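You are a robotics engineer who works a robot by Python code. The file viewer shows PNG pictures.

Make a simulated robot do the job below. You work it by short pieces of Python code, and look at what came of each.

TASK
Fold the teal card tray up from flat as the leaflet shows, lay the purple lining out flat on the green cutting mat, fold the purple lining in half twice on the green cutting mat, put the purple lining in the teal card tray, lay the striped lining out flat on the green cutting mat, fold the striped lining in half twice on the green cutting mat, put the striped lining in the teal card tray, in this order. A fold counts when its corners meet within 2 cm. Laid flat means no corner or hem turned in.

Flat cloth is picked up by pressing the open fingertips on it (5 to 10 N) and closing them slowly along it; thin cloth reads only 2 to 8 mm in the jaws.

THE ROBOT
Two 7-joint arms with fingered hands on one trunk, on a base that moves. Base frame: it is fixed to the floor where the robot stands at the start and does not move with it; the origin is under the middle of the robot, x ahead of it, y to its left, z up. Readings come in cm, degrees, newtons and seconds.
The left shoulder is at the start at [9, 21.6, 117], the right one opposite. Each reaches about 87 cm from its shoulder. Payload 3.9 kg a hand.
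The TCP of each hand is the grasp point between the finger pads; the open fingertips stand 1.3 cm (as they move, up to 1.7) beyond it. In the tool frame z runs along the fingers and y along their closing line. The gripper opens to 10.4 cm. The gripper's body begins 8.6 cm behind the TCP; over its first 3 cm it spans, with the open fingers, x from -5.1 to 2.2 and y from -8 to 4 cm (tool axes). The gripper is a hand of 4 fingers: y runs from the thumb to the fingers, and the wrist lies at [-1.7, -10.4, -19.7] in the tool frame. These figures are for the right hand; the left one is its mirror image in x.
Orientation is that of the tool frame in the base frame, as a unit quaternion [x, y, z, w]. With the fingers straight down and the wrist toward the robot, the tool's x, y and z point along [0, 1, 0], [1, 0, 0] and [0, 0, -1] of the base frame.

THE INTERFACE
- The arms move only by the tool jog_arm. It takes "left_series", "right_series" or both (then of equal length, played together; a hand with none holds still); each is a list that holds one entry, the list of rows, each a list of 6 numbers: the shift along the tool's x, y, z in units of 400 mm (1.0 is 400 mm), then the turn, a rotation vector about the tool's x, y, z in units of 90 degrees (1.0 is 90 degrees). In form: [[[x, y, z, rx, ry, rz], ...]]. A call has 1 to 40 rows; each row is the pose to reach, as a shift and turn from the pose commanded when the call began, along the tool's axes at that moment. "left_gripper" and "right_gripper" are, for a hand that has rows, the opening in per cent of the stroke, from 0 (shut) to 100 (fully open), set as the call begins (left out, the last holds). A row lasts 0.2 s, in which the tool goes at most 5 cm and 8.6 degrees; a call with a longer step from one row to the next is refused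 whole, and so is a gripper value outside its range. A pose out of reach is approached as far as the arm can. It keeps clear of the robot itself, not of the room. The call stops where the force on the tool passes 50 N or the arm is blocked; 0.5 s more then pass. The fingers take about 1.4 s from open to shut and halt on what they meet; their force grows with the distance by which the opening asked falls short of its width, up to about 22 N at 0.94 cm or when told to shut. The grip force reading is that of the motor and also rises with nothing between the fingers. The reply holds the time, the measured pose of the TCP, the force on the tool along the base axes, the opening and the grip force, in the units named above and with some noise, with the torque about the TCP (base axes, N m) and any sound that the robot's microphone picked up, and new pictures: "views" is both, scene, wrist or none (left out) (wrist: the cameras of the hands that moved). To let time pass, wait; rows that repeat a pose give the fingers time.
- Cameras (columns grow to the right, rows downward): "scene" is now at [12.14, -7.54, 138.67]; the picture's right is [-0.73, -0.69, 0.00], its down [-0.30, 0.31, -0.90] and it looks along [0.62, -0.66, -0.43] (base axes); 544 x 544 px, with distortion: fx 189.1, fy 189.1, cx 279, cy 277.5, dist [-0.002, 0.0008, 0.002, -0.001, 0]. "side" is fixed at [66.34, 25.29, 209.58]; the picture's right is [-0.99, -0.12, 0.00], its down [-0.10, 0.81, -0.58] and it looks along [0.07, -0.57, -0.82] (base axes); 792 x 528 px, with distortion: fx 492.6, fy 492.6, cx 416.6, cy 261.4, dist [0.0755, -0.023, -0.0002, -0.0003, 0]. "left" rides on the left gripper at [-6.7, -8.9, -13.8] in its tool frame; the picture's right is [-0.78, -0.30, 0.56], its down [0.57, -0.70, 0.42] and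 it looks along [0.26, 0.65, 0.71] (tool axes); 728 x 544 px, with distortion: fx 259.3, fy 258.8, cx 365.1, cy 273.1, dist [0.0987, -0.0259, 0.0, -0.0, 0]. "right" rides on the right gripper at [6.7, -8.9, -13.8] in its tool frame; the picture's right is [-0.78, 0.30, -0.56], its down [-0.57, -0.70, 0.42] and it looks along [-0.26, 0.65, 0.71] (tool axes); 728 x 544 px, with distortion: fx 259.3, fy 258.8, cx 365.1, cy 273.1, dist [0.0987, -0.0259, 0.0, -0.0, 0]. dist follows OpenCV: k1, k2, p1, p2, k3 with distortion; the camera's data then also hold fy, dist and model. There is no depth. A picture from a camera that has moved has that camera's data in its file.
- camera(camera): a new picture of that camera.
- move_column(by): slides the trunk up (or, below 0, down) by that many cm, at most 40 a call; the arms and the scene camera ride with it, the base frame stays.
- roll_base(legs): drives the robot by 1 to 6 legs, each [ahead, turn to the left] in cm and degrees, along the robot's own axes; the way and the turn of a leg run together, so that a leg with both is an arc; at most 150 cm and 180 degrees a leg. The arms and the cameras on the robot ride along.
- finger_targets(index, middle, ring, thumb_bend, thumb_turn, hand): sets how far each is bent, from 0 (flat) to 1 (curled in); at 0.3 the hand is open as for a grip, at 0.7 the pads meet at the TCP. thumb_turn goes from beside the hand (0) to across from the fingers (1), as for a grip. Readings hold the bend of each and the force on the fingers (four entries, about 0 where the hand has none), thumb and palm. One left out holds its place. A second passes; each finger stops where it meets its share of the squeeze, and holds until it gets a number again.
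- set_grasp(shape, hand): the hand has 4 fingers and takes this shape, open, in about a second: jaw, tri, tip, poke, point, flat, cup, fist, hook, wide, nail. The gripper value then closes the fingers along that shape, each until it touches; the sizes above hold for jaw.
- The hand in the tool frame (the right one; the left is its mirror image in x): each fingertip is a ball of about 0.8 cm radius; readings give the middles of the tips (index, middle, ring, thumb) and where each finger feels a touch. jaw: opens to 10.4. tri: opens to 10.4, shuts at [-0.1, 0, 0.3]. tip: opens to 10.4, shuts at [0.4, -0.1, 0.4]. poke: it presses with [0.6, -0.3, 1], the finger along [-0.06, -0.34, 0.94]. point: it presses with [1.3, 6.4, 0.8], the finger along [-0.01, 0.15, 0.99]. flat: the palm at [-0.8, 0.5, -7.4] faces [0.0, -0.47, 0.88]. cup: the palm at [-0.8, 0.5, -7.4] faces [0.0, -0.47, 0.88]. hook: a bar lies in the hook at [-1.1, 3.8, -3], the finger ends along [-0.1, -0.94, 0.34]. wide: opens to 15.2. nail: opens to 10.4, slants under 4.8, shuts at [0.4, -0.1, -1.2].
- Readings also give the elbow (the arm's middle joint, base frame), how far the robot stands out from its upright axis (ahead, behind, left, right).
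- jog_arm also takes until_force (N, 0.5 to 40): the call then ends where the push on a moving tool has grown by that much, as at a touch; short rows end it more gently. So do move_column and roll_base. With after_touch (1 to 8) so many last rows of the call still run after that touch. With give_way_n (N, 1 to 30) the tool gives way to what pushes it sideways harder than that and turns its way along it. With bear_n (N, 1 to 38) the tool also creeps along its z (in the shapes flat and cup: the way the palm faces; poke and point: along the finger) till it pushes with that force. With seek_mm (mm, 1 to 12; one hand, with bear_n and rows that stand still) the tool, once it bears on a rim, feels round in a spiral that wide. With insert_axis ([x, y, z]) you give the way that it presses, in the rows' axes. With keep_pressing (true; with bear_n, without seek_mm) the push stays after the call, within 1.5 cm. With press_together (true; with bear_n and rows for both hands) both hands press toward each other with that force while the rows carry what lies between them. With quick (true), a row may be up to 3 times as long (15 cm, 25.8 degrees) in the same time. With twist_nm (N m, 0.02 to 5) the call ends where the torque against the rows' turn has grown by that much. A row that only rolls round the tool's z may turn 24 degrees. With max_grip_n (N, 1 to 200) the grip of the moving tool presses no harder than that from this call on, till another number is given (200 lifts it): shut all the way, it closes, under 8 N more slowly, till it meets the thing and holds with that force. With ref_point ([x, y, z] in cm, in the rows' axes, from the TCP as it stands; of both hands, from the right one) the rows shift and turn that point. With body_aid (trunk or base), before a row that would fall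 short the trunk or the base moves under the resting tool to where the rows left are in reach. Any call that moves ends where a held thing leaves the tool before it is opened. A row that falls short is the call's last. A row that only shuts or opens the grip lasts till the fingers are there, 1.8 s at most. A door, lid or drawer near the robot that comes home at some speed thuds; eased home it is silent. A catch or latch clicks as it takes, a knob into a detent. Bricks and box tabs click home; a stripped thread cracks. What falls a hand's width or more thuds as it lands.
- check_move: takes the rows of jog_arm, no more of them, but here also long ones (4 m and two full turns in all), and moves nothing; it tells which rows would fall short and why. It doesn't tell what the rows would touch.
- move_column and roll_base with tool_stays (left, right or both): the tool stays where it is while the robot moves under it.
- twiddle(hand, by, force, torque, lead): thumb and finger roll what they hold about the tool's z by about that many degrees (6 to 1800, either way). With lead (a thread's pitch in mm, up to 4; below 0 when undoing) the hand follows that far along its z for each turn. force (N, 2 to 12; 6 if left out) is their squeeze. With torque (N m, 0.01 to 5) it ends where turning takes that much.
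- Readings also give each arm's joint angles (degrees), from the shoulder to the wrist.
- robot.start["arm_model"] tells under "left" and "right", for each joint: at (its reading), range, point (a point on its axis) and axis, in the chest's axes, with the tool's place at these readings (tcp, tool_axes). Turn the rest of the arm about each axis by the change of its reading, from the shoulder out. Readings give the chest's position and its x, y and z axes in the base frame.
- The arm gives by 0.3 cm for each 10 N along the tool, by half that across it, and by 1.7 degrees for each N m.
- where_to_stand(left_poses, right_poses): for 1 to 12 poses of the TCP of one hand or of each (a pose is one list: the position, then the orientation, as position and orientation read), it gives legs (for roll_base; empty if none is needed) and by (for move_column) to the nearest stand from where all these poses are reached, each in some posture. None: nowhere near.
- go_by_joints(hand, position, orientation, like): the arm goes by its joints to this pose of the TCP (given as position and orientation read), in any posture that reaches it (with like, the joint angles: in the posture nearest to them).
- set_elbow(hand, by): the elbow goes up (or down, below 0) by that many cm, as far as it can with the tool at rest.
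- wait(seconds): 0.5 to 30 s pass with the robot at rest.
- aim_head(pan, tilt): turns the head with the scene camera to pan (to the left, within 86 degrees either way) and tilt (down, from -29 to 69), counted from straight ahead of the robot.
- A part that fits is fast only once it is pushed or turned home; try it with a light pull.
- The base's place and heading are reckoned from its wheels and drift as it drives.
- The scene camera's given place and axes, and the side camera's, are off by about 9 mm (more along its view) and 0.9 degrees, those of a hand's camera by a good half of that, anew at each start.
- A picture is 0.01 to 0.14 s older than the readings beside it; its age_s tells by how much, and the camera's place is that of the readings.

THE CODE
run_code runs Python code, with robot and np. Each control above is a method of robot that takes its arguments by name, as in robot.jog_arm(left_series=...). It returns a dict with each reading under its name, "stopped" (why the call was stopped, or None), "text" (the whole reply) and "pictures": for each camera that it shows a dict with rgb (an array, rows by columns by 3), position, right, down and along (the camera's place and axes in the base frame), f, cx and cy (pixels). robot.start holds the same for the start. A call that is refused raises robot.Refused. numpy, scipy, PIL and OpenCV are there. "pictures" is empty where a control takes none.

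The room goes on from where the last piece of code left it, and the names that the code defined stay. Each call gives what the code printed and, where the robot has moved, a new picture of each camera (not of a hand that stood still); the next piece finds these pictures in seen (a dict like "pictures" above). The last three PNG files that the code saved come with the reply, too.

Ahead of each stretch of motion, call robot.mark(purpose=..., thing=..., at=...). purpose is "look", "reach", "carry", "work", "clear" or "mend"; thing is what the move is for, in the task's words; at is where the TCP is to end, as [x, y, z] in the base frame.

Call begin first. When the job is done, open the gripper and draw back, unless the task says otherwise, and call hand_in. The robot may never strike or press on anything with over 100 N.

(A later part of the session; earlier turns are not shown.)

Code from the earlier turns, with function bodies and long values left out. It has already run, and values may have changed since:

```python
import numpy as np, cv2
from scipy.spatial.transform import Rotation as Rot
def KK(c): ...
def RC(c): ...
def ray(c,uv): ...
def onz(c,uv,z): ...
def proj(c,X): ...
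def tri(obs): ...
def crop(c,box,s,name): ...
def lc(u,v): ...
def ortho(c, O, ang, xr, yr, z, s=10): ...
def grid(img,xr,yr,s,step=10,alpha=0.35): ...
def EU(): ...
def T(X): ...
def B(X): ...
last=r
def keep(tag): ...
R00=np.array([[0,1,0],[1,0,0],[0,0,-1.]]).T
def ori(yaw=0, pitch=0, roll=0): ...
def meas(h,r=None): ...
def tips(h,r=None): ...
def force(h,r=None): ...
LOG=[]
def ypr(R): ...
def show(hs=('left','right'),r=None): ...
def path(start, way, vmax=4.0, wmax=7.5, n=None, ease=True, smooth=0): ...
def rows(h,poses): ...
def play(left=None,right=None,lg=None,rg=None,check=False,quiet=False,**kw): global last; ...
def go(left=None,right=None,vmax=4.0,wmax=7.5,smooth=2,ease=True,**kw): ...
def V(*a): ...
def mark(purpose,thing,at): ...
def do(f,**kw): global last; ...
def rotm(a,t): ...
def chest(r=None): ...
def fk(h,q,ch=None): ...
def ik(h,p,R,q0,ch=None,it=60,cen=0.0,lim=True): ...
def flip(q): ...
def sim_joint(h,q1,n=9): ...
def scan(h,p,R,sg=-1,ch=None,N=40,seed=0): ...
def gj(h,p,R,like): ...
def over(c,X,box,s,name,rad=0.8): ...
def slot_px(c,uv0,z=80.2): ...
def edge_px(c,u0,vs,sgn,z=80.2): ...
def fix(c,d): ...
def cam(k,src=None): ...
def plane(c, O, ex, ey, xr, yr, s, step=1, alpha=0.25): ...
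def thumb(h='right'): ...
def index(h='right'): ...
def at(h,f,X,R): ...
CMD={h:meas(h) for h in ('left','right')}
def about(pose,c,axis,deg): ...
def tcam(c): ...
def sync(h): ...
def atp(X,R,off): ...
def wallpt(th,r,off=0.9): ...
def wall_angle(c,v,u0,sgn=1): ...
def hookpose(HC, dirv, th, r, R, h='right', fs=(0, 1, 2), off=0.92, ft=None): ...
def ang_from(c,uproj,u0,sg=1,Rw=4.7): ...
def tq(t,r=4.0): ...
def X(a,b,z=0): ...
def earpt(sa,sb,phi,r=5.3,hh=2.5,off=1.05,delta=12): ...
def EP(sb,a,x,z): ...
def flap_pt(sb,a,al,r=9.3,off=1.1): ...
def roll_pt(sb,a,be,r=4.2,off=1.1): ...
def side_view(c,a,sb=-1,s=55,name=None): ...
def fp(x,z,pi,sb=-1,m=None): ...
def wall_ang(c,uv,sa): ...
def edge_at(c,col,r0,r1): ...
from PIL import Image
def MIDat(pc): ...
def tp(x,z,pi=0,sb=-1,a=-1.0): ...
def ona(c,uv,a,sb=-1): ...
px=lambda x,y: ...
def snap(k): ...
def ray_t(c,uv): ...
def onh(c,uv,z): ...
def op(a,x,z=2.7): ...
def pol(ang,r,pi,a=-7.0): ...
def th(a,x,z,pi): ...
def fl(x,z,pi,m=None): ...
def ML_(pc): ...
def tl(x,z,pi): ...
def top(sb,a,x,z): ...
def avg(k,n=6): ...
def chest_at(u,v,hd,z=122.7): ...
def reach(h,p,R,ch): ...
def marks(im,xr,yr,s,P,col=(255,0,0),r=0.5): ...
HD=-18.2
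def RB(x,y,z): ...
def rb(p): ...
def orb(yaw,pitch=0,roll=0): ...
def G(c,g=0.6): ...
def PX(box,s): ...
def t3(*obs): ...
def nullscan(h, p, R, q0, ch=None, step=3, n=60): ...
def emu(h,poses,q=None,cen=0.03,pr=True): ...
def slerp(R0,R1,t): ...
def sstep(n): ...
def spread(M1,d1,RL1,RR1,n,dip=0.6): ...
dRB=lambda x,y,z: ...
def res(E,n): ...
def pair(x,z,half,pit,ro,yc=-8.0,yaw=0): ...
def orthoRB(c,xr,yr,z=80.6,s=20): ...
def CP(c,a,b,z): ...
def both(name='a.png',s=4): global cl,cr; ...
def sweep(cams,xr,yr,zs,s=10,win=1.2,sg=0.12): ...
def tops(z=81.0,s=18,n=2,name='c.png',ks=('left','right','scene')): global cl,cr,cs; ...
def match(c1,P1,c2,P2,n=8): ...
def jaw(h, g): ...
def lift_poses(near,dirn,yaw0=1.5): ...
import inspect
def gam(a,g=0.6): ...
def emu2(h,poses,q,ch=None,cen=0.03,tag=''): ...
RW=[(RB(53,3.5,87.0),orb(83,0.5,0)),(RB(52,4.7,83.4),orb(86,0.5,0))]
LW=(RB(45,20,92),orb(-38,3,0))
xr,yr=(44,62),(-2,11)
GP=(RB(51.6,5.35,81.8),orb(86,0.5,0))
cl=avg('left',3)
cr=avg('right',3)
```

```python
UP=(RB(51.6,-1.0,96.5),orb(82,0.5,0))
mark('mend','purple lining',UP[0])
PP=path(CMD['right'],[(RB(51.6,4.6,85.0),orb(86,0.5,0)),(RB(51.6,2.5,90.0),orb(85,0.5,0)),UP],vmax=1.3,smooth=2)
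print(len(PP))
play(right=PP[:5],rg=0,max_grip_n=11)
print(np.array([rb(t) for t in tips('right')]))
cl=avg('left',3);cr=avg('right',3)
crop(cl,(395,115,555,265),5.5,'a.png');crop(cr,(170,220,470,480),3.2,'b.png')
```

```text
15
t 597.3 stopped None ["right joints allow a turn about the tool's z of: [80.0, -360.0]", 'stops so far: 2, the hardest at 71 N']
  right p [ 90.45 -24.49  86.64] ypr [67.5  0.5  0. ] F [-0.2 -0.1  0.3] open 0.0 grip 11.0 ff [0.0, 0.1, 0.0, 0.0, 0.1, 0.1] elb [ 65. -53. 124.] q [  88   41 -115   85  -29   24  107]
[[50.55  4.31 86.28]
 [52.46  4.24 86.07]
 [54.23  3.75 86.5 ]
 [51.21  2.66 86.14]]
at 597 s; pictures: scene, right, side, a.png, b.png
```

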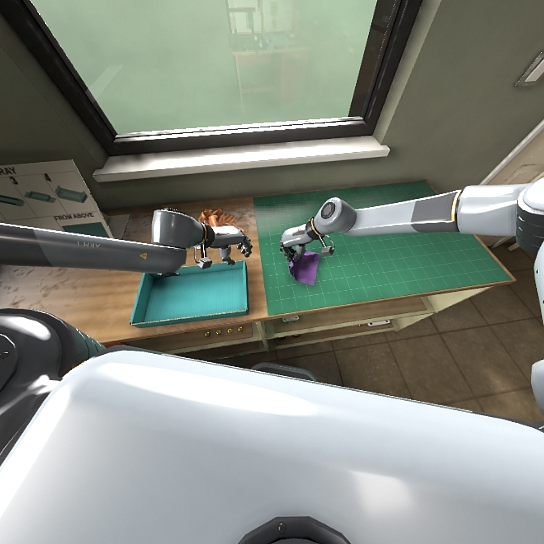

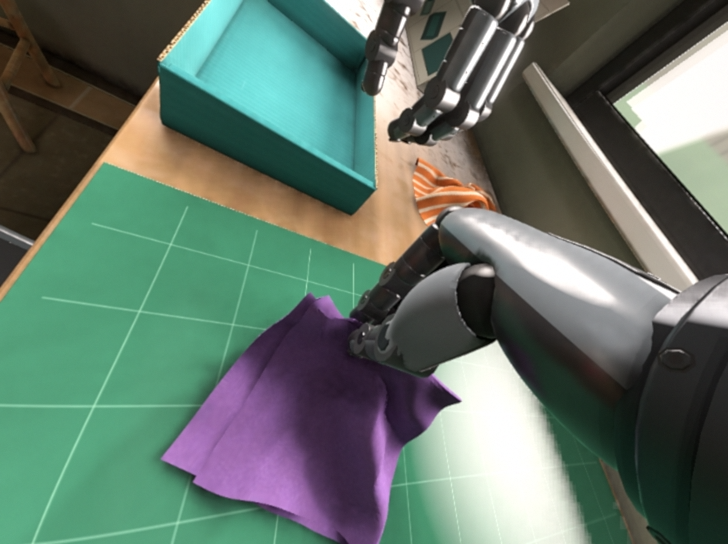

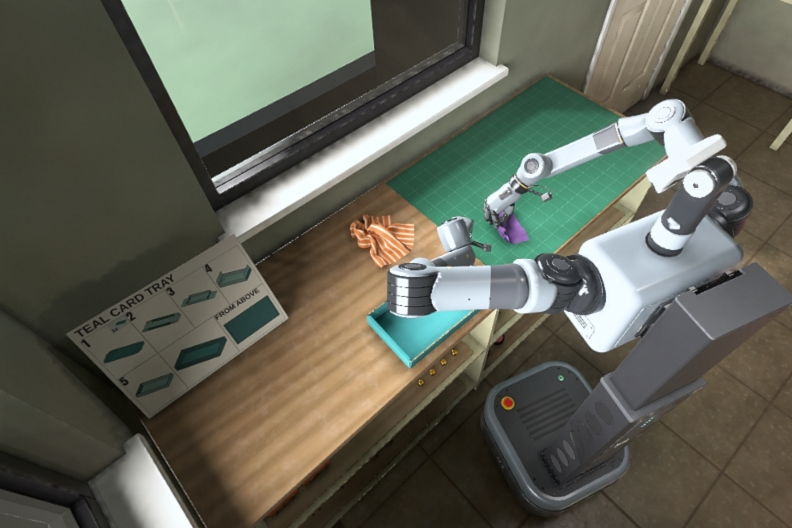

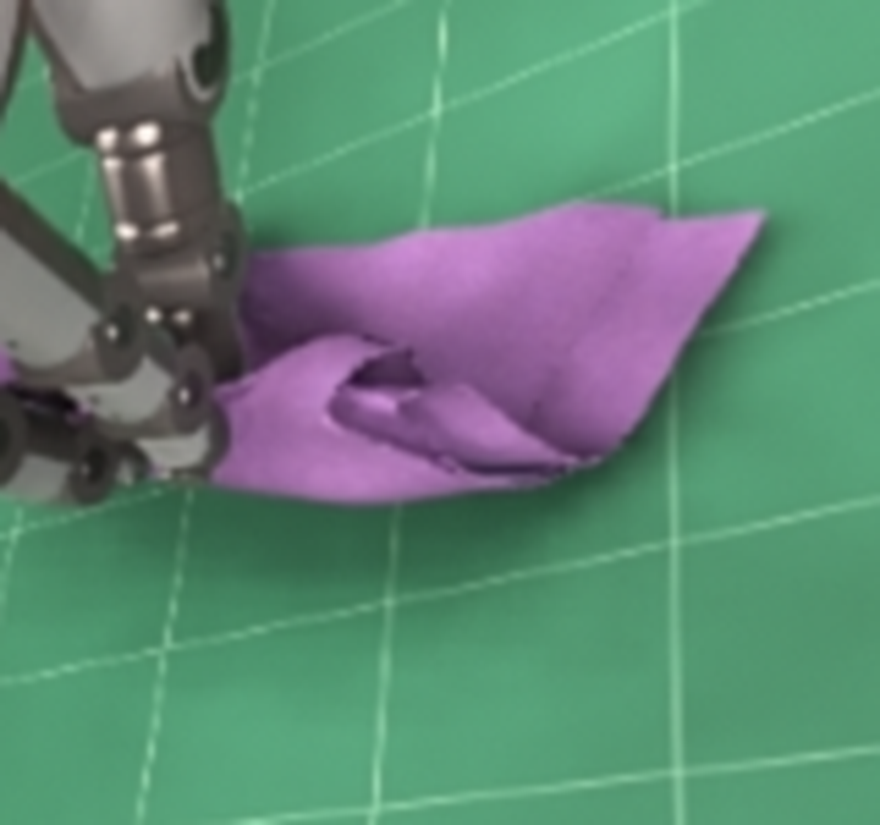

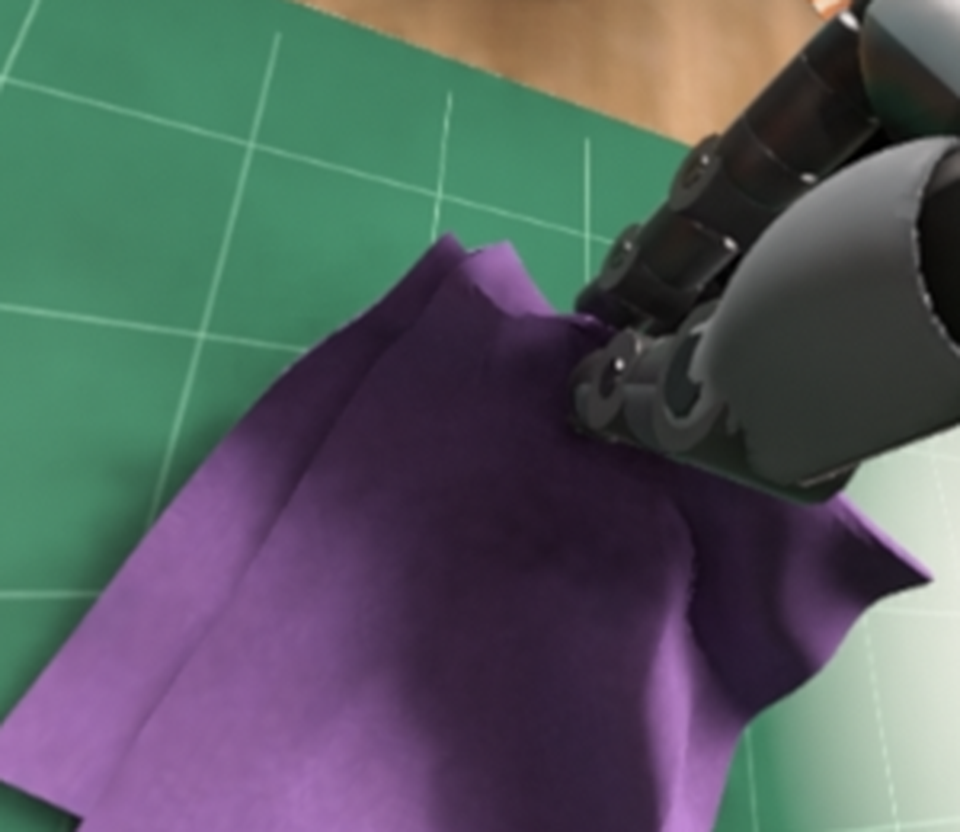

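```python
play(right=PP[5:])
cl=avg('left',3);cr=avg('right',3);cs=avg('scene',4)
crop(cl,(395,60,575,265),4.5,'a.png');crop(cr,(220,260,470,520),3.6,'b.png');crop(cs,(260,210,350,300),9,'c.png')
```

```text
t 599.8 stopped None ["right joints allow a turn about the tool's z of: [40.0, -310.0]", 'stops so far: 2, the hardest at 71 N']
  right p [ 88.82 -29.18  96.54] ypr [64.   0.8  0.1] F [-0.  -0.4 -0.3] open 0.0 grip 10.8 ff [0.0, 0.1, 0.0, 0.1, 0.1, 0.0] elb [ 60. -57. 132.] q [ 100   56 -117   97  -29   28  113]
at 600 s; pictures: scene, right, side, a.png, b.png, c.png
```

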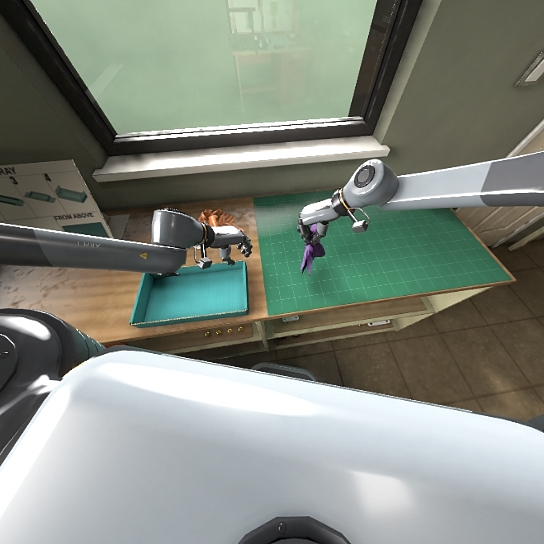

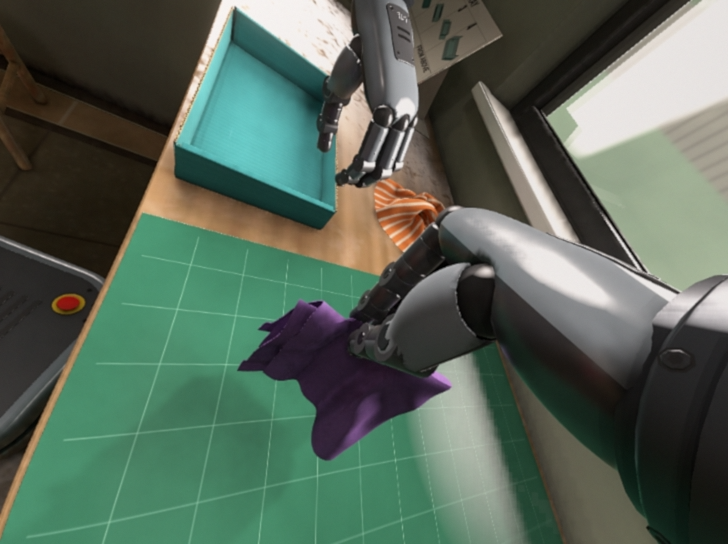

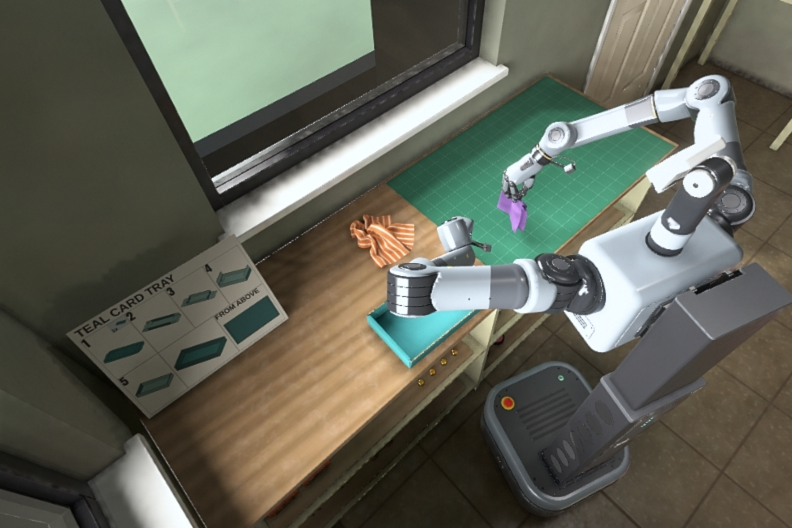

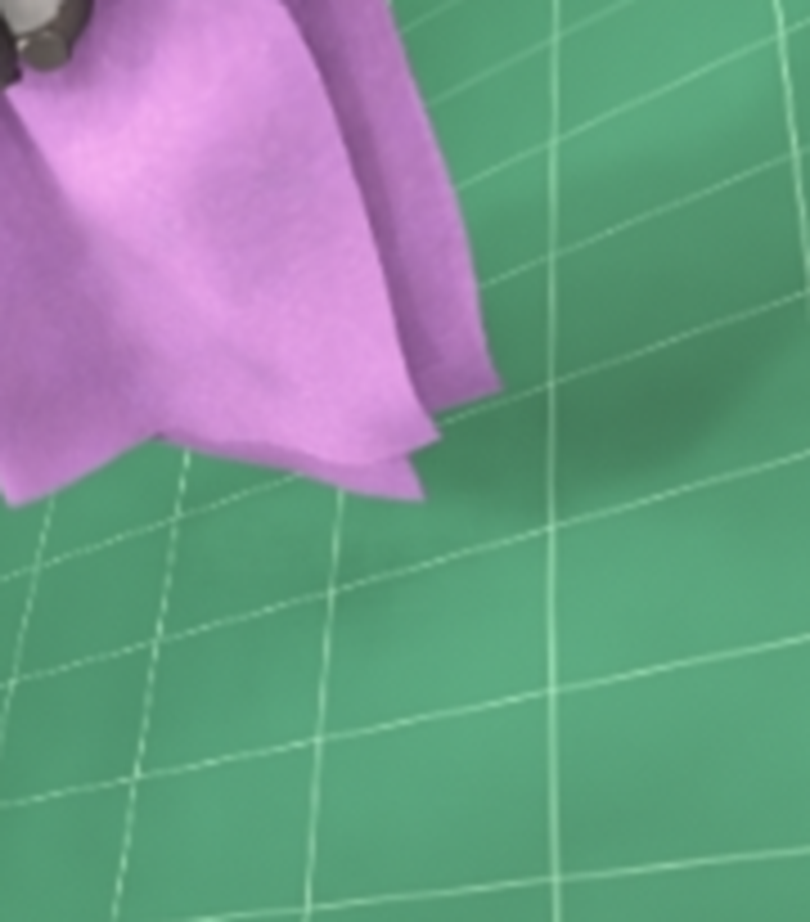

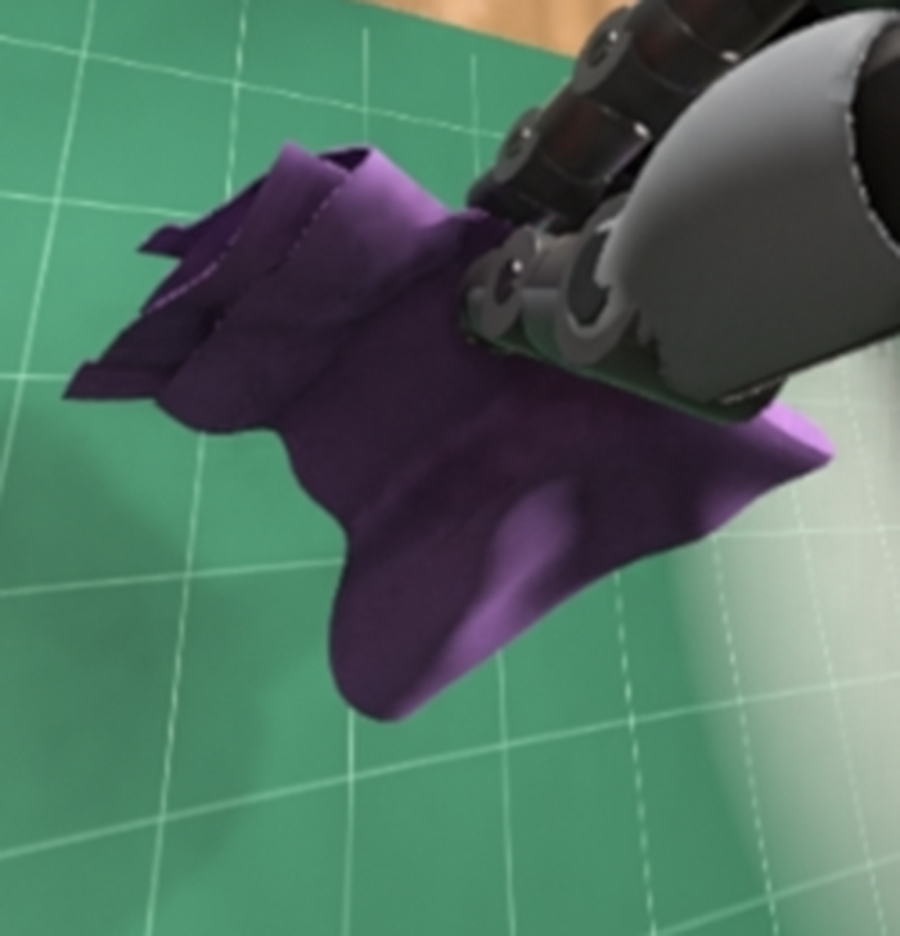

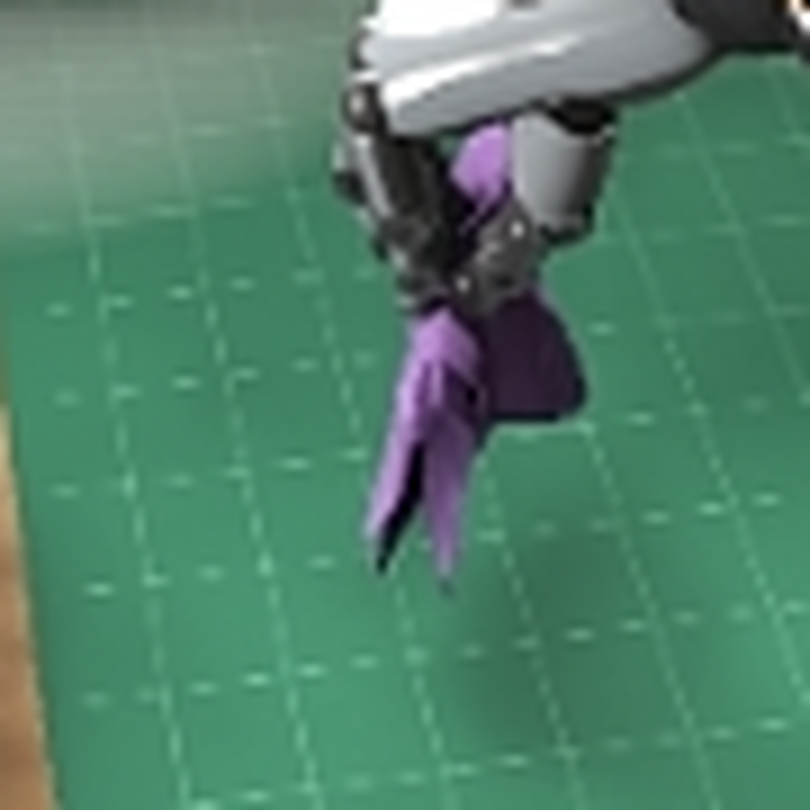

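```python
cl=avg('left',6);cr=avg('right',6);sd=avg('side',5)
def gcrop(c,box,s,name,g=0.6):
    a=gam(c['rgb'],g)[box[1]:box[3],box[0]:box[2]];a=cv2.resize(a,None,fx=s,fy=s,interpolation=cv2.INTER_CUBIC)
    if name: Image.fromarray(a).save(name)
    return a
gcrop(cl,(330,0,530,190),5,'a.png',1.0);gcrop(cr,(230,290,350,400),9,'b.png',0.5);gcrop(sd,(485,175,545,240),13,'c.png',1.0)
```

```text
at 600 s; pictures: a.png, b.png, c.png
```

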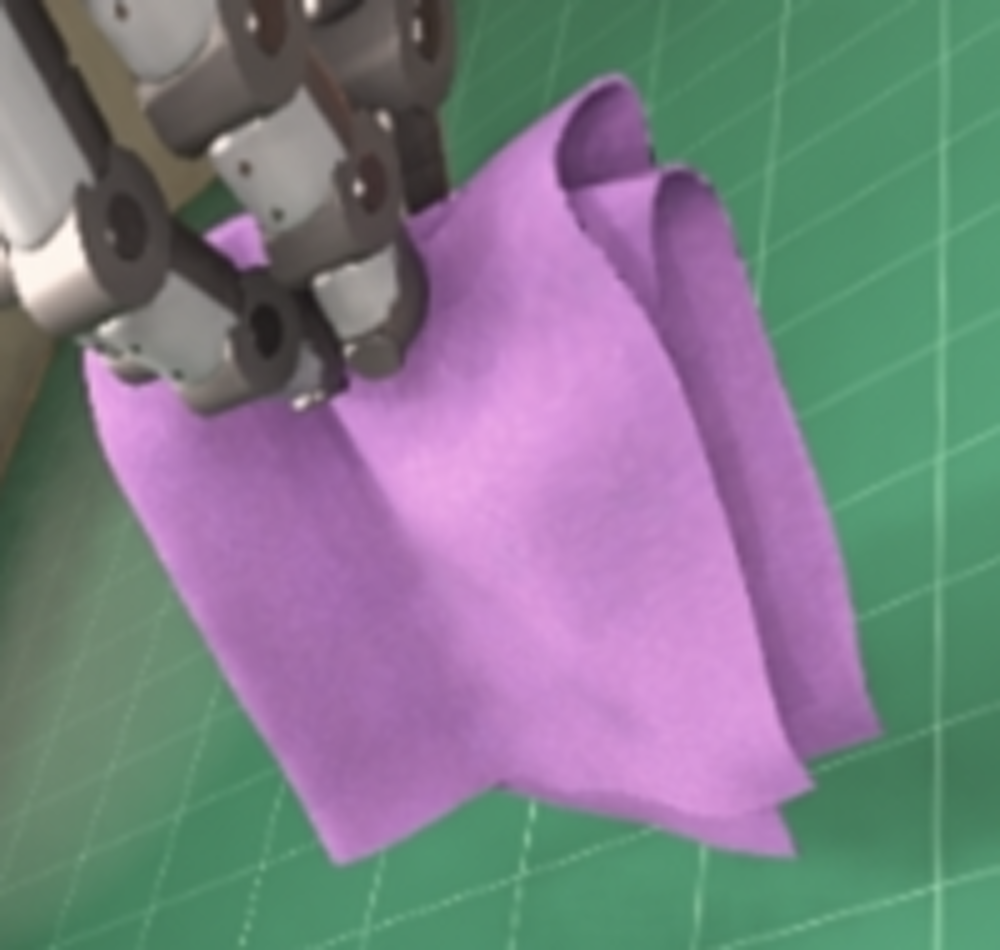

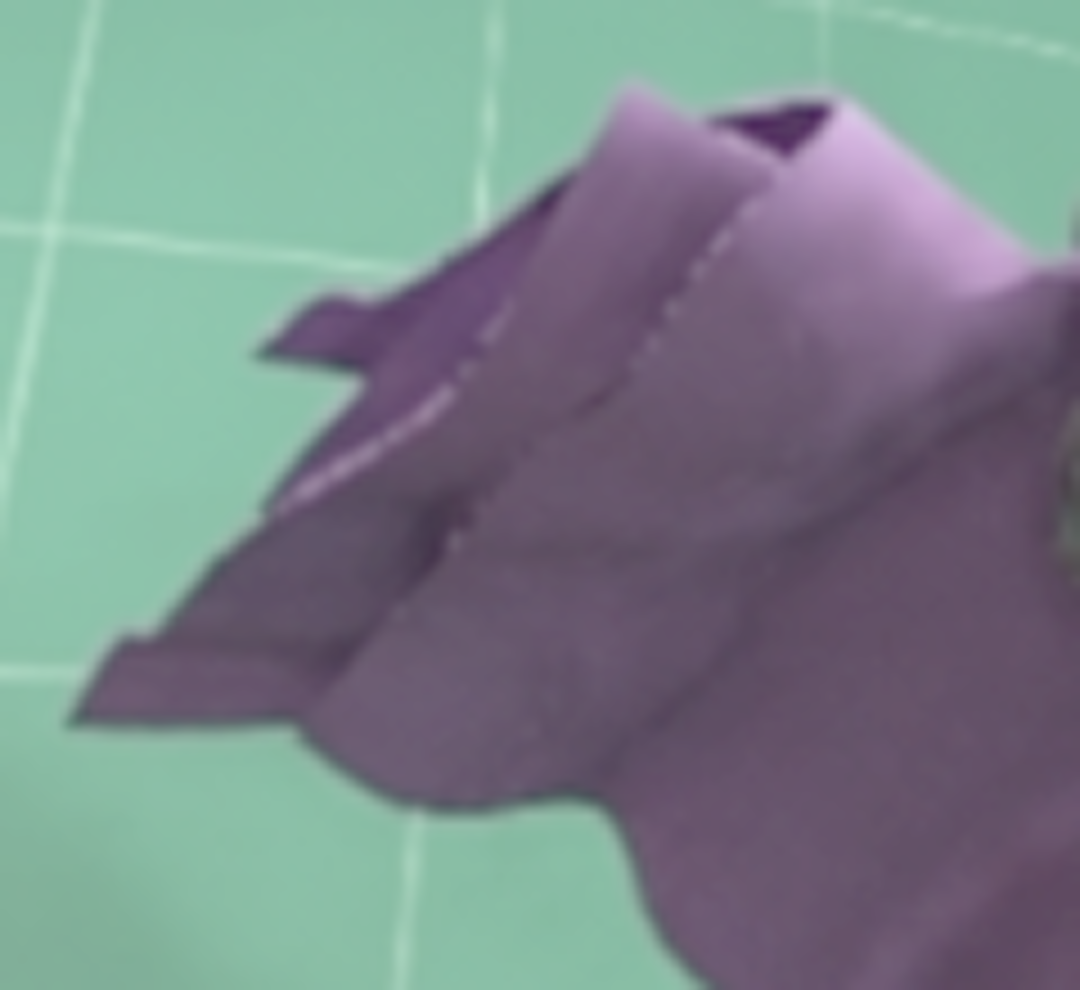

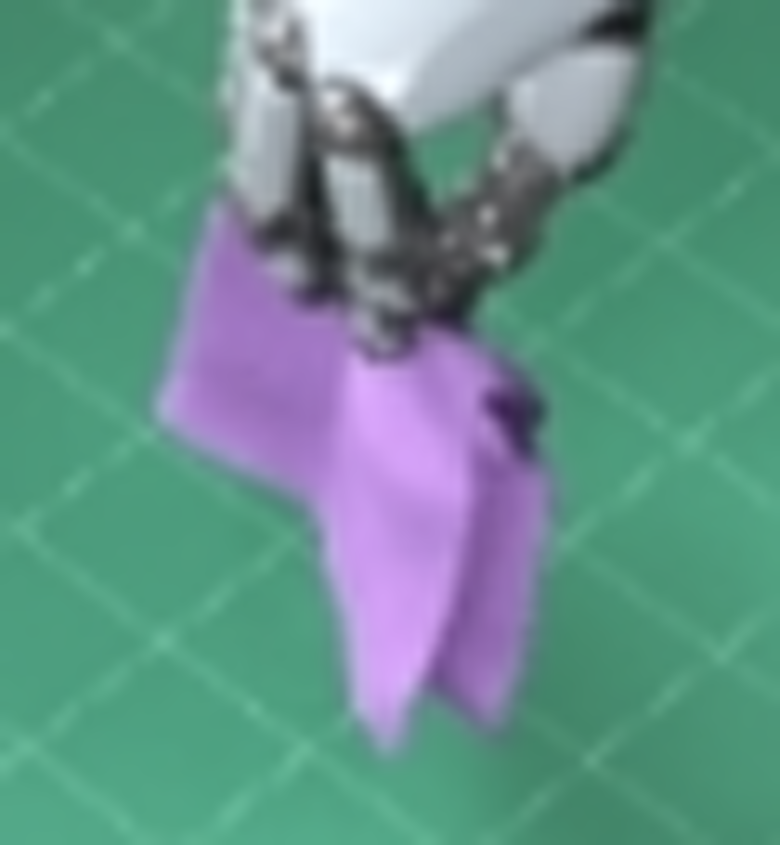

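```python
pl=PX((330,0),5);pr=PX((230,290),9);ps=PX((485,175),13);pr2=PX((220,260),3.6);pc=PX((260,210),9)
def tt(name,*o):
    q,e=t3(*o);print(name,rb(q).round(2),np.round(e,2));return rb(q)
tt('L1?',(cl,pl(815,788)),(cr,pr(255,355)))
tt('L2?',(cl,pl(797,856)),(cr,pr(255,355)))
tt('L2? b',(cl,pl(797,856)),(cr,pr(265,515)))
tt('L1? b',(cl,pl(815,788)),(cr,pr(330,297)))
tt('L3',(cl,pl(882,735)),(cr,pr(68,722)))
tt('L3 scene',(cl,pl(882,735)),(cs,pc(447,592)))
tt('L2 scene',(cl,pl(797,856)),(cs,pc(380,575)))
tt('L1 scene',(cl,pl(815,788)),(cs,pc(368,540)))
tt('outer loop',(cl,pl(615,75)),(cr,pr(840,100)))
tt('inner loop',(cl,pl(685,168)),(cr,pr(630,85)))
tt('lower far',(cl,pl(338,865)),(sd,ps(160,415)))
tt('L2 side',(cl,pl(797,856)),(sd,ps(388,755)))
tt('L3 side',(cl,pl(882,735)),(sd,ps(497,732)))
tt('upper far',(cr,pr2(385,720)),(cs,pc(578,415)))
tt('centre',(cr,pr2(832,455)),(sd,ps(222,200)))
print(np.array([rb(t) for t in tips('right')]))
```

```text
L1? [46.39 -0.07 85.8 ] [0.04 0.04]
L2? [46.65  0.4  84.66] [0.17 0.17]
L2? b [47.5  -0.74 83.49] [0.03 0.03]
L1? b [46.43  0.45 86.28] [0.27 0.27]
L3 [46.65 -3.27 83.91] [0.06 0.06]
L3 scene [46.95 -3.6  83.65] [0.08 0.08]
L2 scene [47.67 -0.99 83.22] [0.01 0.01]
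L1 scene [46.91 -0.26 85.9 ] [0.47 0.47]
outer loop [47.37 -1.31 96.96] [0.32 0.32]
inner loop [46.5  -1.06 95.65] [0.13 0.13]
lower far [62.6  -4.04 81.72] [0.05 0.05]
L2 side [49.91 -3.79 80.79] [0.69 0.69]
L3 side [48.65 -6.   81.93] [0.72 0.72]
upper far [56.99 -7.96 83.43] [0.5 0.5]
centre [59.28 -1.75 95.3 ] [0.87 0.87]
[[50.49 -0.6  96.19]
 [52.39 -0.79 95.97]
 [54.13 -1.4  96.4 ]
 [51.05 -2.29 96.03]]
at 600 s; pictures: none, as the robot has not moved
```

```python
import ast
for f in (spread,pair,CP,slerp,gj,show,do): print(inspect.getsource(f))
def parse(t):
    d={}
    for l in t.split('\n'):
        if ': ' in l:
            k,v=l.split(': ',1)
            try:d[k]=ast.literal_eval(v)
            except Exception:d[k]=v
    return d
R00i=R00.T
def ypr(R):
    # RB yaw,pitch,roll
    M=(Rot.from_euler('z',-HD,degrees=True).as_matrix()@R)
    M=M@R00.T
    e=Rot.from_matrix(M).as_euler('ZYX',degrees=True);return np.array([e[0],-e[1],e[2]])
print(ypr(orb(20,10,5)))
for i,t in enumerate(LOG):
    d=parse(t)
    if 'time_s' in d and 215<d['time_s']<400:
        s=f"{i} {d['time_s']}"
        for h in ('left','right'):
            p,R=meas(h,d);s+=f" | {rb(p).round(0)} {ypr(R).round(0)} o{d[h+'_opening']:.1f} q{np.round(d[h+'_joint angles']).astype(int)}"
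        print(s)
```

```text
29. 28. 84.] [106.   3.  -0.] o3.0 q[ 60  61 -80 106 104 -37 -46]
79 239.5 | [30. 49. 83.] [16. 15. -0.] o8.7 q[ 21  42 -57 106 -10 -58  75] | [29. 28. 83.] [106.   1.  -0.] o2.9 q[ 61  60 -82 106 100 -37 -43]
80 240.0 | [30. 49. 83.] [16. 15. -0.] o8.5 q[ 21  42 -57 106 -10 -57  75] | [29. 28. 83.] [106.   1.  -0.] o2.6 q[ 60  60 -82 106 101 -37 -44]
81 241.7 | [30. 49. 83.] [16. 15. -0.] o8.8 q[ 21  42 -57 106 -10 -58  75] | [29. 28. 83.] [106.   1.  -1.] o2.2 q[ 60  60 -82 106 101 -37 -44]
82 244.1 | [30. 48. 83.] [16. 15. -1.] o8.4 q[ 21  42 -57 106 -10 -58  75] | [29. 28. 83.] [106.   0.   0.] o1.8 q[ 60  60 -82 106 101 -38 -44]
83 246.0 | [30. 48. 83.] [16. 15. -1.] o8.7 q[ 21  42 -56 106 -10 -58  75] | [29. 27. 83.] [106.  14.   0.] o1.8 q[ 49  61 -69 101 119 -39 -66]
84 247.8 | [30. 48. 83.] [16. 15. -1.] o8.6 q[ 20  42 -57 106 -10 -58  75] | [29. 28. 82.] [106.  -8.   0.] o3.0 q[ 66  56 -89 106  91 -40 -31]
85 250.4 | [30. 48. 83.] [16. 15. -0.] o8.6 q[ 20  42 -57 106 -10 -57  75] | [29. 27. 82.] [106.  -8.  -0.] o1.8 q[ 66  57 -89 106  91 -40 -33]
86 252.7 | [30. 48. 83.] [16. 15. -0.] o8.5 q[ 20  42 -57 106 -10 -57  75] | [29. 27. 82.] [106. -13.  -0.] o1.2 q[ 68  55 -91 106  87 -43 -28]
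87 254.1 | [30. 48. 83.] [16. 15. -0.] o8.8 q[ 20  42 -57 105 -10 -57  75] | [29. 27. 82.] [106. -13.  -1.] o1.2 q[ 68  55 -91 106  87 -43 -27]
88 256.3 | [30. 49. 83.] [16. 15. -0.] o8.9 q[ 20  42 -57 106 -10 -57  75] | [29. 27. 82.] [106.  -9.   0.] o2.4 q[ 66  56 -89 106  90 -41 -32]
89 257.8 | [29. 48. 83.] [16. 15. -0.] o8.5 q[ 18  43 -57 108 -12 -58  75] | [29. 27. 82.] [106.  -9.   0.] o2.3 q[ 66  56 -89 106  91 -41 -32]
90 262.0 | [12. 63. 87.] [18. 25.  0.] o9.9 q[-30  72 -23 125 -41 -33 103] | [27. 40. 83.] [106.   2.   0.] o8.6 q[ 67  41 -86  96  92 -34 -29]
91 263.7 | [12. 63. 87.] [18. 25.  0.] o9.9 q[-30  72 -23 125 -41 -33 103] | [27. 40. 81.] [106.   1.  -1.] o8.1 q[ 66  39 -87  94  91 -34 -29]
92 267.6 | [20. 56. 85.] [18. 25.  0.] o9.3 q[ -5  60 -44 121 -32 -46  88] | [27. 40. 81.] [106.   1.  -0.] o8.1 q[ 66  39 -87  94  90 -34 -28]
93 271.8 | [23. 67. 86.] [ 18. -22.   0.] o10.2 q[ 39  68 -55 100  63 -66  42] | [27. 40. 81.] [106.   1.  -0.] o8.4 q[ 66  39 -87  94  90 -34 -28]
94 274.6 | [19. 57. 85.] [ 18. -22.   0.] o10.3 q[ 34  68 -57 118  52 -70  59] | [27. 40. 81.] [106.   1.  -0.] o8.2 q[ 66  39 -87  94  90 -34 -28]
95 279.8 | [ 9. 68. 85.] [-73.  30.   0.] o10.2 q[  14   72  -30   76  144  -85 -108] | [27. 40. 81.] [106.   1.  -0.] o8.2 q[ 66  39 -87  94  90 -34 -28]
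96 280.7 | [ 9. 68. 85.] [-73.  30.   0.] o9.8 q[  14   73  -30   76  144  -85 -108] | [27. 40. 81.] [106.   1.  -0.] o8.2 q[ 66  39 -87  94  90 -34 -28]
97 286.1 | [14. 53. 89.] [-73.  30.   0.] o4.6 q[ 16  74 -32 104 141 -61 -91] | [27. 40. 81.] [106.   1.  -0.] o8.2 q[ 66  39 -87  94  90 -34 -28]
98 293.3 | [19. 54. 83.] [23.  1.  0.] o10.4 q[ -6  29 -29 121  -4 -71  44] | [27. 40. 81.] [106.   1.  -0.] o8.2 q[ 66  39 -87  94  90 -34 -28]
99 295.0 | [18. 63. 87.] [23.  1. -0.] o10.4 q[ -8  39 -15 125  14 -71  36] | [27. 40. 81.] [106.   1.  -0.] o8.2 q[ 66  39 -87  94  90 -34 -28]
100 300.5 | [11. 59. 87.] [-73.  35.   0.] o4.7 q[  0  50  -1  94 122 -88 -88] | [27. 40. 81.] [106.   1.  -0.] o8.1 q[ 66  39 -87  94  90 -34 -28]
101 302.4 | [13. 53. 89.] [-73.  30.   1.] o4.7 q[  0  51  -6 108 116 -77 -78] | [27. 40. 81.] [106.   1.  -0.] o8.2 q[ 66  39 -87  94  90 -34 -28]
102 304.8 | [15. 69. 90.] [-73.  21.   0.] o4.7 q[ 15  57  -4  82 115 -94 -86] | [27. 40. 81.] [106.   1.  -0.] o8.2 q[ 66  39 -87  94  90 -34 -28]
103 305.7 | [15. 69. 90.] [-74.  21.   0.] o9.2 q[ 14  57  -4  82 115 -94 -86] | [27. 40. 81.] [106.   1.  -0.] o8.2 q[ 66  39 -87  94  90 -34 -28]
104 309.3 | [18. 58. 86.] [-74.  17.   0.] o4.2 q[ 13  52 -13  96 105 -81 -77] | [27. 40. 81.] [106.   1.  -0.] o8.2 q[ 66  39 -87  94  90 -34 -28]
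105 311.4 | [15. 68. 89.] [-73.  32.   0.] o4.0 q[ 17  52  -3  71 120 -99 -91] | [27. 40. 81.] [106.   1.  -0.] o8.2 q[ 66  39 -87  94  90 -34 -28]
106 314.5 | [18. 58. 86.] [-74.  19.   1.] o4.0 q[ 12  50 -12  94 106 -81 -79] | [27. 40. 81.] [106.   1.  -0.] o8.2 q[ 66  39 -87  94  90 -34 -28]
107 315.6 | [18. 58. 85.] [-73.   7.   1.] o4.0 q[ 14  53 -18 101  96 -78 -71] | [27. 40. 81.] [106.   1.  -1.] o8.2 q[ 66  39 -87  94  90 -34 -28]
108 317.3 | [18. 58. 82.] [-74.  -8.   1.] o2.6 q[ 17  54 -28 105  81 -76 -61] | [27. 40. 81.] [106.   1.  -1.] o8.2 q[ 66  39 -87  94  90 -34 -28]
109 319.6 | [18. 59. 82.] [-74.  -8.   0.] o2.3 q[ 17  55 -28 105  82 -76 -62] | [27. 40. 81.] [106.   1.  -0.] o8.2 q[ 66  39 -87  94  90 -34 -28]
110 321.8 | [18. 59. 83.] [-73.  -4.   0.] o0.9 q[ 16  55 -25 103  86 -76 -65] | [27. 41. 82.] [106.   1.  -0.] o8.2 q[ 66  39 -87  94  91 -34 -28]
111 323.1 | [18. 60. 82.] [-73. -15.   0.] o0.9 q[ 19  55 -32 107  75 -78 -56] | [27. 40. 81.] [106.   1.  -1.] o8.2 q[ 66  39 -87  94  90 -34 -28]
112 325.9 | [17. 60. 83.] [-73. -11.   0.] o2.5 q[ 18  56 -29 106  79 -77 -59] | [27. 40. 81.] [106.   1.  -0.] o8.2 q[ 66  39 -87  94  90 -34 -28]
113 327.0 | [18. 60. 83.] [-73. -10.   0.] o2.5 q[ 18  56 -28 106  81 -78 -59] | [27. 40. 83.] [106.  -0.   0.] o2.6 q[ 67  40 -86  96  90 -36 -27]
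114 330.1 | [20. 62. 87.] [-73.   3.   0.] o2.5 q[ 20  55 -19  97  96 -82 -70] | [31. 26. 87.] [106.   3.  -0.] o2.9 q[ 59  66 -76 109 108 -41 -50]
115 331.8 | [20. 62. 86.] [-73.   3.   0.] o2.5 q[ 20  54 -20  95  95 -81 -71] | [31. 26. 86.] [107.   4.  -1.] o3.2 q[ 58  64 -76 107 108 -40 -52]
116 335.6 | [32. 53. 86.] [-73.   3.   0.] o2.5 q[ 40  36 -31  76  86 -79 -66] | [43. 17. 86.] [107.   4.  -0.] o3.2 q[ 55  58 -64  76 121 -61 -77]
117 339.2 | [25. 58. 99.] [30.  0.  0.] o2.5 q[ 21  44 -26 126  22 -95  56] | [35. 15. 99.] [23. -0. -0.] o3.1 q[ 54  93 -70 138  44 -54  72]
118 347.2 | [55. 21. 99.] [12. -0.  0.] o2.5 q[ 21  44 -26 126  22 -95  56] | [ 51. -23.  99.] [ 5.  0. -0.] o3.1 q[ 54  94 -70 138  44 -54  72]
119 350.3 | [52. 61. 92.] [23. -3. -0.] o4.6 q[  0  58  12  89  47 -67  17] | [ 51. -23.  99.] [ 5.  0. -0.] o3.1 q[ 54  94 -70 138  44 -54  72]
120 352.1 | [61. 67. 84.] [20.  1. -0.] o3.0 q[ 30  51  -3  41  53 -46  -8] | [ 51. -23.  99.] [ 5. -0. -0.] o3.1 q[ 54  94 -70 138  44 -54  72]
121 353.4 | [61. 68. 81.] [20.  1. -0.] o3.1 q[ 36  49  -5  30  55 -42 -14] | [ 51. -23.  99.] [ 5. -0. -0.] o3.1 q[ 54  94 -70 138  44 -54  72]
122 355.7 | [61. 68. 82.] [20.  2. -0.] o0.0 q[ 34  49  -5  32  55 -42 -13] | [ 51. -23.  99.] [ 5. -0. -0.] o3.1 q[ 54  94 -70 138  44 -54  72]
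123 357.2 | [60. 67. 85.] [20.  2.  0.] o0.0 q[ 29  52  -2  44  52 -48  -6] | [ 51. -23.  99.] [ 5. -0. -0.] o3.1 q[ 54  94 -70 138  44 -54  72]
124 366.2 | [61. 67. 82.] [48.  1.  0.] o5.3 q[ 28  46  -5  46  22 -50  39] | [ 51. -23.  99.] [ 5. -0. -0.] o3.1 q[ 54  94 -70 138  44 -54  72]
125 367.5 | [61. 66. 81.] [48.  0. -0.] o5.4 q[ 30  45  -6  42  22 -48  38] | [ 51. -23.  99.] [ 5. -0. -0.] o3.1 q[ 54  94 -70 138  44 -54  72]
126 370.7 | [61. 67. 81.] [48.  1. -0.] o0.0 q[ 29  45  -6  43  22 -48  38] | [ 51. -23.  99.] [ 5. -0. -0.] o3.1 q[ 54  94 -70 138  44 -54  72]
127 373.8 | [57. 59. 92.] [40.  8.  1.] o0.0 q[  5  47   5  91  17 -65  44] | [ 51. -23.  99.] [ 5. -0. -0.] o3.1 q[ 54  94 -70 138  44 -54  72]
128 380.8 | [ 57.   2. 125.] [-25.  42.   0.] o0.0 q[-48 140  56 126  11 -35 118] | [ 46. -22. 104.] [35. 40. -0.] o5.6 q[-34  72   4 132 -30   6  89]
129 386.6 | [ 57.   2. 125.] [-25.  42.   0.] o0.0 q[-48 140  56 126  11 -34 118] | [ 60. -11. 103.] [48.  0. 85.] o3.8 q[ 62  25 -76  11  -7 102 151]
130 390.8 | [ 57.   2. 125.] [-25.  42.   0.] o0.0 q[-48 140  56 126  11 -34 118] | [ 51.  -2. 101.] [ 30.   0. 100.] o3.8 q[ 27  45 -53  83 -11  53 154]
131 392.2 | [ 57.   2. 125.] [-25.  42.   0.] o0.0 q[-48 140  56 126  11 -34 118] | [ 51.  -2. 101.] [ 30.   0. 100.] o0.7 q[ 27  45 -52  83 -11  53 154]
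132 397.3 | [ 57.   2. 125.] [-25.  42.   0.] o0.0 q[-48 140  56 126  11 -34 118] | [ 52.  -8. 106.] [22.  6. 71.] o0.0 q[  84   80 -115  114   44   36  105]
at 600 s; pictures: none, as the robot has not moved
```

```python
for i,t in enumerate(LOG):
    d=parse(t)
    if 'time_s' in d and 390<d['time_s']<500:
        s=f"{i} {d['time_s']}"
        for h in ('left','right'):
            p,R=meas(h,d);s+=f" | {rb(p).round(0)} {ypr(R).round(0)} o{d[h+'_opening']:.1f} q{np.round(d[h+'_joint angles']).astype(int)}".replace('  ',' ').replace('  ',' ')
        print(s)
```

```text
130 390.8 | [ 57. 2. 125.] [-25. 42. 0.] o0.0 q[-48 140 56 126 11 -34 118] | [ 51. -2. 101.] [ 30. 0. 100.] o3.8 q[ 27 45 -53 83 -11 53 154]
131 392.2 | [ 57. 2. 125.] [-25. 42. 0.] o0.0 q[-48 140 56 126 11 -34 118] | [ 51. -2. 101.] [ 30. 0. 100.] o0.7 q[ 27 45 -52 83 -11 53 154]
132 397.3 | [ 57. 2. 125.] [-25. 42. 0.] o0.0 q[-48 140 56 126 11 -34 118] | [ 52. -8. 106.] [22. 6. 71.] o0.0 q[ 84 80 -115 114 44 36 105]
133 401.6 | [ 57. 2. 125.] [-25. 42. 0.] o0.0 q[-48 140 56 126 11 -34 118] | [ 57. -15. 121.] [15. 10. 65.] o0.0 q[ 106 92 -121 109 27 36 132]
134 405.6 | [ 54. 13. 126.] [-20. 40. -0.] o4.6 q[-38 117 47 138 25 -32 95] | [ 57. -15. 121.] [15. 10. 65.] o0.0 q[ 106 92 -121 109 27 36 132]
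135 406.9 | [ 54. 13. 126.] [-20. 40. -0.] o4.6 q[-38 117 47 138 25 -32 95] | [ 57. -15. 121.] [15. 10. 65.] o0.0 q[ 106 92 -121 109 27 36 132]
136 413.6 | [ 59. 2. 101.] [-25. 5. -70.] o4.6 q[ 51 55 -73 82 -5 37 142] | [ 57. -15. 121.] [15. 10. 65.] o0.0 q[ 106 92 -121 109 27 36 132]
137 415.8 | [ 65. -8. 108.] [-28. 3. -78.] o2.5 q[ 65 38 -77 62 1 43 151] | [ 57. -15. 121.] [15. 10. 65.] o0.0 q[ 106 92 -121 109 27 36 132]
138 417.4 | [ 61. -14. 107.] [-28. 3. -78.] o2.5 q[ 63 35 -76 70 -1 32 150] | [ 57. -15. 121.] [15. 10. 65.] o0.0 q[ 106 92 -121 109 27 36 132]
139 422.0 | [ 61. -14. 107.] [-28. 3. -78.] o0.0 q[ 64 34 -77 69 -1 32 150] | [ 57. -15. 121.] [15. 10. 65.] o0.0 q[ 106 92 -121 109 27 36 132]
140 439.0 | [ 70. -1. 109.] [ 0. 22. -20.] o0.0 q[ 112 50 -123 100 21 -32 136] | [ 70. -15. 109.] [-0. 22. 20.] o0.0 q[ 101 74 -118 104 11 -19 126]
141 442.8 | [ 74. 1. 108.] [ 0. 22. -18.] o0.0 q[ 110 46 -124 91 23 -26 134] | [ 74. -17. 108.] [-0. 22. 18.] o0.0 q[ 100 68 -118 95 14 -16 123]
142 448.6 | [50. 1. 84.] [ 0. 34. -15.] o0.0 q[ 64 42 -119 108 -30 -78 145] | [ 50. -17. 83.] [-0. 34. 15.] o0.0 q[ 50 71 -109 111 -55 -57 153]
143 452.5 | [47. 3. 93.] [ 0. 15. -5.] o3.6 q[ 78 56 -110 136 7 -78 123] | [ 47. -19. 93.] [ 0. 15. 5.] o3.7 q[ 68 92 -113 140 -12 -51 118]
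144 455.7 | [69. 4. 87.] [ 4. -2. 0.] o4.5 q[ 82 32 -104 77 51 -49 91] | [ 67. -16. 83.] [ 4. -4. -0.] o4.5 q[ 80 47 -114 85 48 -32 84]
145 457.4 | [69. 4. 87.] [ 4. -2. 0.] o4.5 q[ 82 32 -104 77 51 -49 91] | [ 67. -16. 82.] [ 4. -4. 0.] o4.6 q[ 79 46 -113 83 47 -32 85]
146 459.1 | [69. 4. 87.] [ 4. -2. 0.] o4.5 q[ 82 32 -104 77 51 -49 91] | [ 69. -17. 82.] [ 4. -4. 0.] o4.5 q[ 79 44 -114 77 53 -28 79]
147 460.5 | [69. 4. 85.] [ 4. -2. 0.] o4.5 q[ 80 31 -104 74 49 -48 92] | [ 70. -17. 84.] [ 4. -2. -0.] o4.6 q[ 80 46 -112 79 51 -30 79]
148 462.0 | [70. 3. 82.] [ 4. -0. 0.] o4.5 q[ 77 28 -105 71 45 -46 94] | [ 71. -17. 82.] [ 4. -0. -0.] o4.6 q[ 76 44 -111 75 44 -29 84]
149 463.3 | [70. 3. 82.] [4. 0. 0.] o4.5 q[ 76 27 -105 69 44 -46 94] | [ 71. -17. 82.] [4. 0. 0.] o4.6 q[ 75 44 -110 74 43 -28 84]
150 465.9 | [69. 3. 82.] [4. 0. 0.] o0.0 q[ 76 27 -105 69 44 -46 94] | [ 70. -17. 82.] [4. 0. 0.] o0.0 q[ 75 44 -110 74 44 -28 84]
151 467.8 | [69. 3. 85.] [4. 3. 0.] o0.0 q[ 77 32 -104 78 39 -50 99] | [ 70. -17. 84.] [ 4. 3. -0.] o0.0 q[ 75 49 -108 82 36 -32 88]
152 476.9 | [54. 2. 83.] [ 4. 35. -0.] o0.0 q[ 66 32 -117 101 -12 -89 134] | [ 55. -18. 83.] [ 4. 35. -0.] o0.0 q[ 46 65 -101 105 -43 -60 133]
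153 478.3 | [53. 2. 83.] [ 2. 35. -0.] o0.0 q[ 66 33 -118 102 -14 -88 134] | [ 53. -18. 83.] [ 2. 35. -0.] o0.0 q[ 45 65 -101 108 -43 -63 132]
154 482.5 | [45. 3. 93.] [ 2. 15. -0.] o3.5 q[ 73 50 -108 134 8 -89 121] | [ 45. -19. 93.] [ 2. 15. -0.] o3.6 q[ 54 88 -100 141 -11 -58 109]
155 485.8 | [59. -1. 84.] [ 0. 15. -10.] o3.5 q[ 68 41 -105 100 2 -57 124] | [60. -9. 82.] [72. -2. -0.] o3.6 q[ 94 39 -141 81 32 21 62]
156 487.0 | [59. -1. 84.] [ 0. 15. -10.] o3.5 q[ 68 41 -105 100 2 -57 124] | [60. -9. 82.] [72. -1. -0.] o3.6 q[ 92 38 -140 80 32 21 61]
157 488.5 | [59. -1. 83.] [ 0. 15. -10.] o3.6 q[ 66 40 -105 97 0 -56 125] | [60. -9. 82.] [72. -1. -0.] o3.6 q[ 92 39 -140 80 32 21 61]
158 491.3 | [55. -1. 82.] [ 0. 15. -10.] o3.5 q[ 63 41 -105 103 -4 -61 126] | [60. -9. 82.] [72. -1. -0.] o3.6 q[ 92 39 -140 80 32 21 61]
159 493.2 | [52. -1. 82.] [ 0. 15. -10.] o3.6 q[ 61 42 -106 108 -7 -65 127] | [60. -9. 82.] [72. -1. -0.] o3.7 q[ 92 38 -140 79 32 21 61]
160 495.3 | [52. 2. 87.] [ 0. 13. -6.] o3.7 q[ 67 49 -104 118 4 -69 119] | [60. -9. 82.] [72. -1. -0.] o3.7 q[ 92 39 -140 80 32 21 61]
161 496.2 | [52. 2. 87.] [ 0. 13. -6.] o3.7 q[ 67 49 -104 118 4 -69 119] | [60. -9. 83.] [72. -1. 0.] o3.7 q[ 94 40 -140 80 28 23 65]
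162 499.0 | [58. 0. 83.] [-45. -3. -0.] o3.7 q[ 87 40 -120 94 41 -17 70] | [ 50. -13. 84.] [ 66. -14. 6.] o6.6 q[ 103 47 -147 97 4 17 95]
at 600 s; pictures: none, as the robot has not moved
```

```python
PR=(RB(57,-9,112),orb(12,0.5,0))
PL0=(RB(54.5,2.5,101.5),orb(8,0,-78))
PL1=(RB(55.8,-6,100),orb(8,0,-78))
n=26
Rp=path(CMD['right'],[PR],n=n)
Lp=path(CMD['left'],[(RB(49,17,98),orb(-20,2,-30)),PL0],n=n,smooth=2)
for cen in (0,0.03):
    emu2('right',Rp,last['right_joint angles'],cen=cen)
    q=emu2('left',Lp,last['left_joint angles'],cen=cen);emu2('left',path(PL0,[PL1]),q,cen=cen)
c=play(left=Lp,right=Rp,check=True)
```

```text
right end [ 165.   43. -146.  120.   -9.    9.  171.] maxstep 7 err 23.07 margin 1 elb [ 49. -40. 153.]
 left end [  8.  45. -36. 121.  21. -16. 102.] maxstep 16 err 0.01 margin 6 elb [ 66.  23. 101.]
 left end [ 12.  27. -41. 113.  12. -22. 100.] maxstep 6 err 0.0 margin 23 elb [66. 15. 96.]
 right end [ 165.   43. -146.  120.   -9.    9.  171.] maxstep 7 err 23.08 margin 1 elb [ 49. -40. 153.]
 left end [  7.  44. -35. 122.  25. -17.  98.] maxstep 12 err 0.0 margin 6 elb [ 66.  22. 100.]
 left end [ 11.  25. -39. 113.  15. -24.  94.] maxstep 6 err 0.0 margin 23 elb [65. 14. 96.]
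right hand would fall short: row 22, 23, 24, 25, 26 (row 22: joint 5, 7 at its end (1 is at the shoulder); short by 0.4 cm and 2.0 degrees; another posture of the arm reaches the last pose; with body_aid the robot looks for a place from which the rows are in reach)
left fingertips at the last pose, as now bent (base frame): [[55.0, -82.8, 102.2], [55.3, -82.6, 100.2], [56.0, -82.0, 98.3], [52.0, -78.8, 101.4]]
right fingertips at the last pose, as now bent (base frame): [[46.1, -88.1, 111.6], [44.8, -89.4, 111.4], [43.2, -90.3, 111.9], [44.4, -87.4, 111.6]]
at 600 s; pictures: scene, side
```

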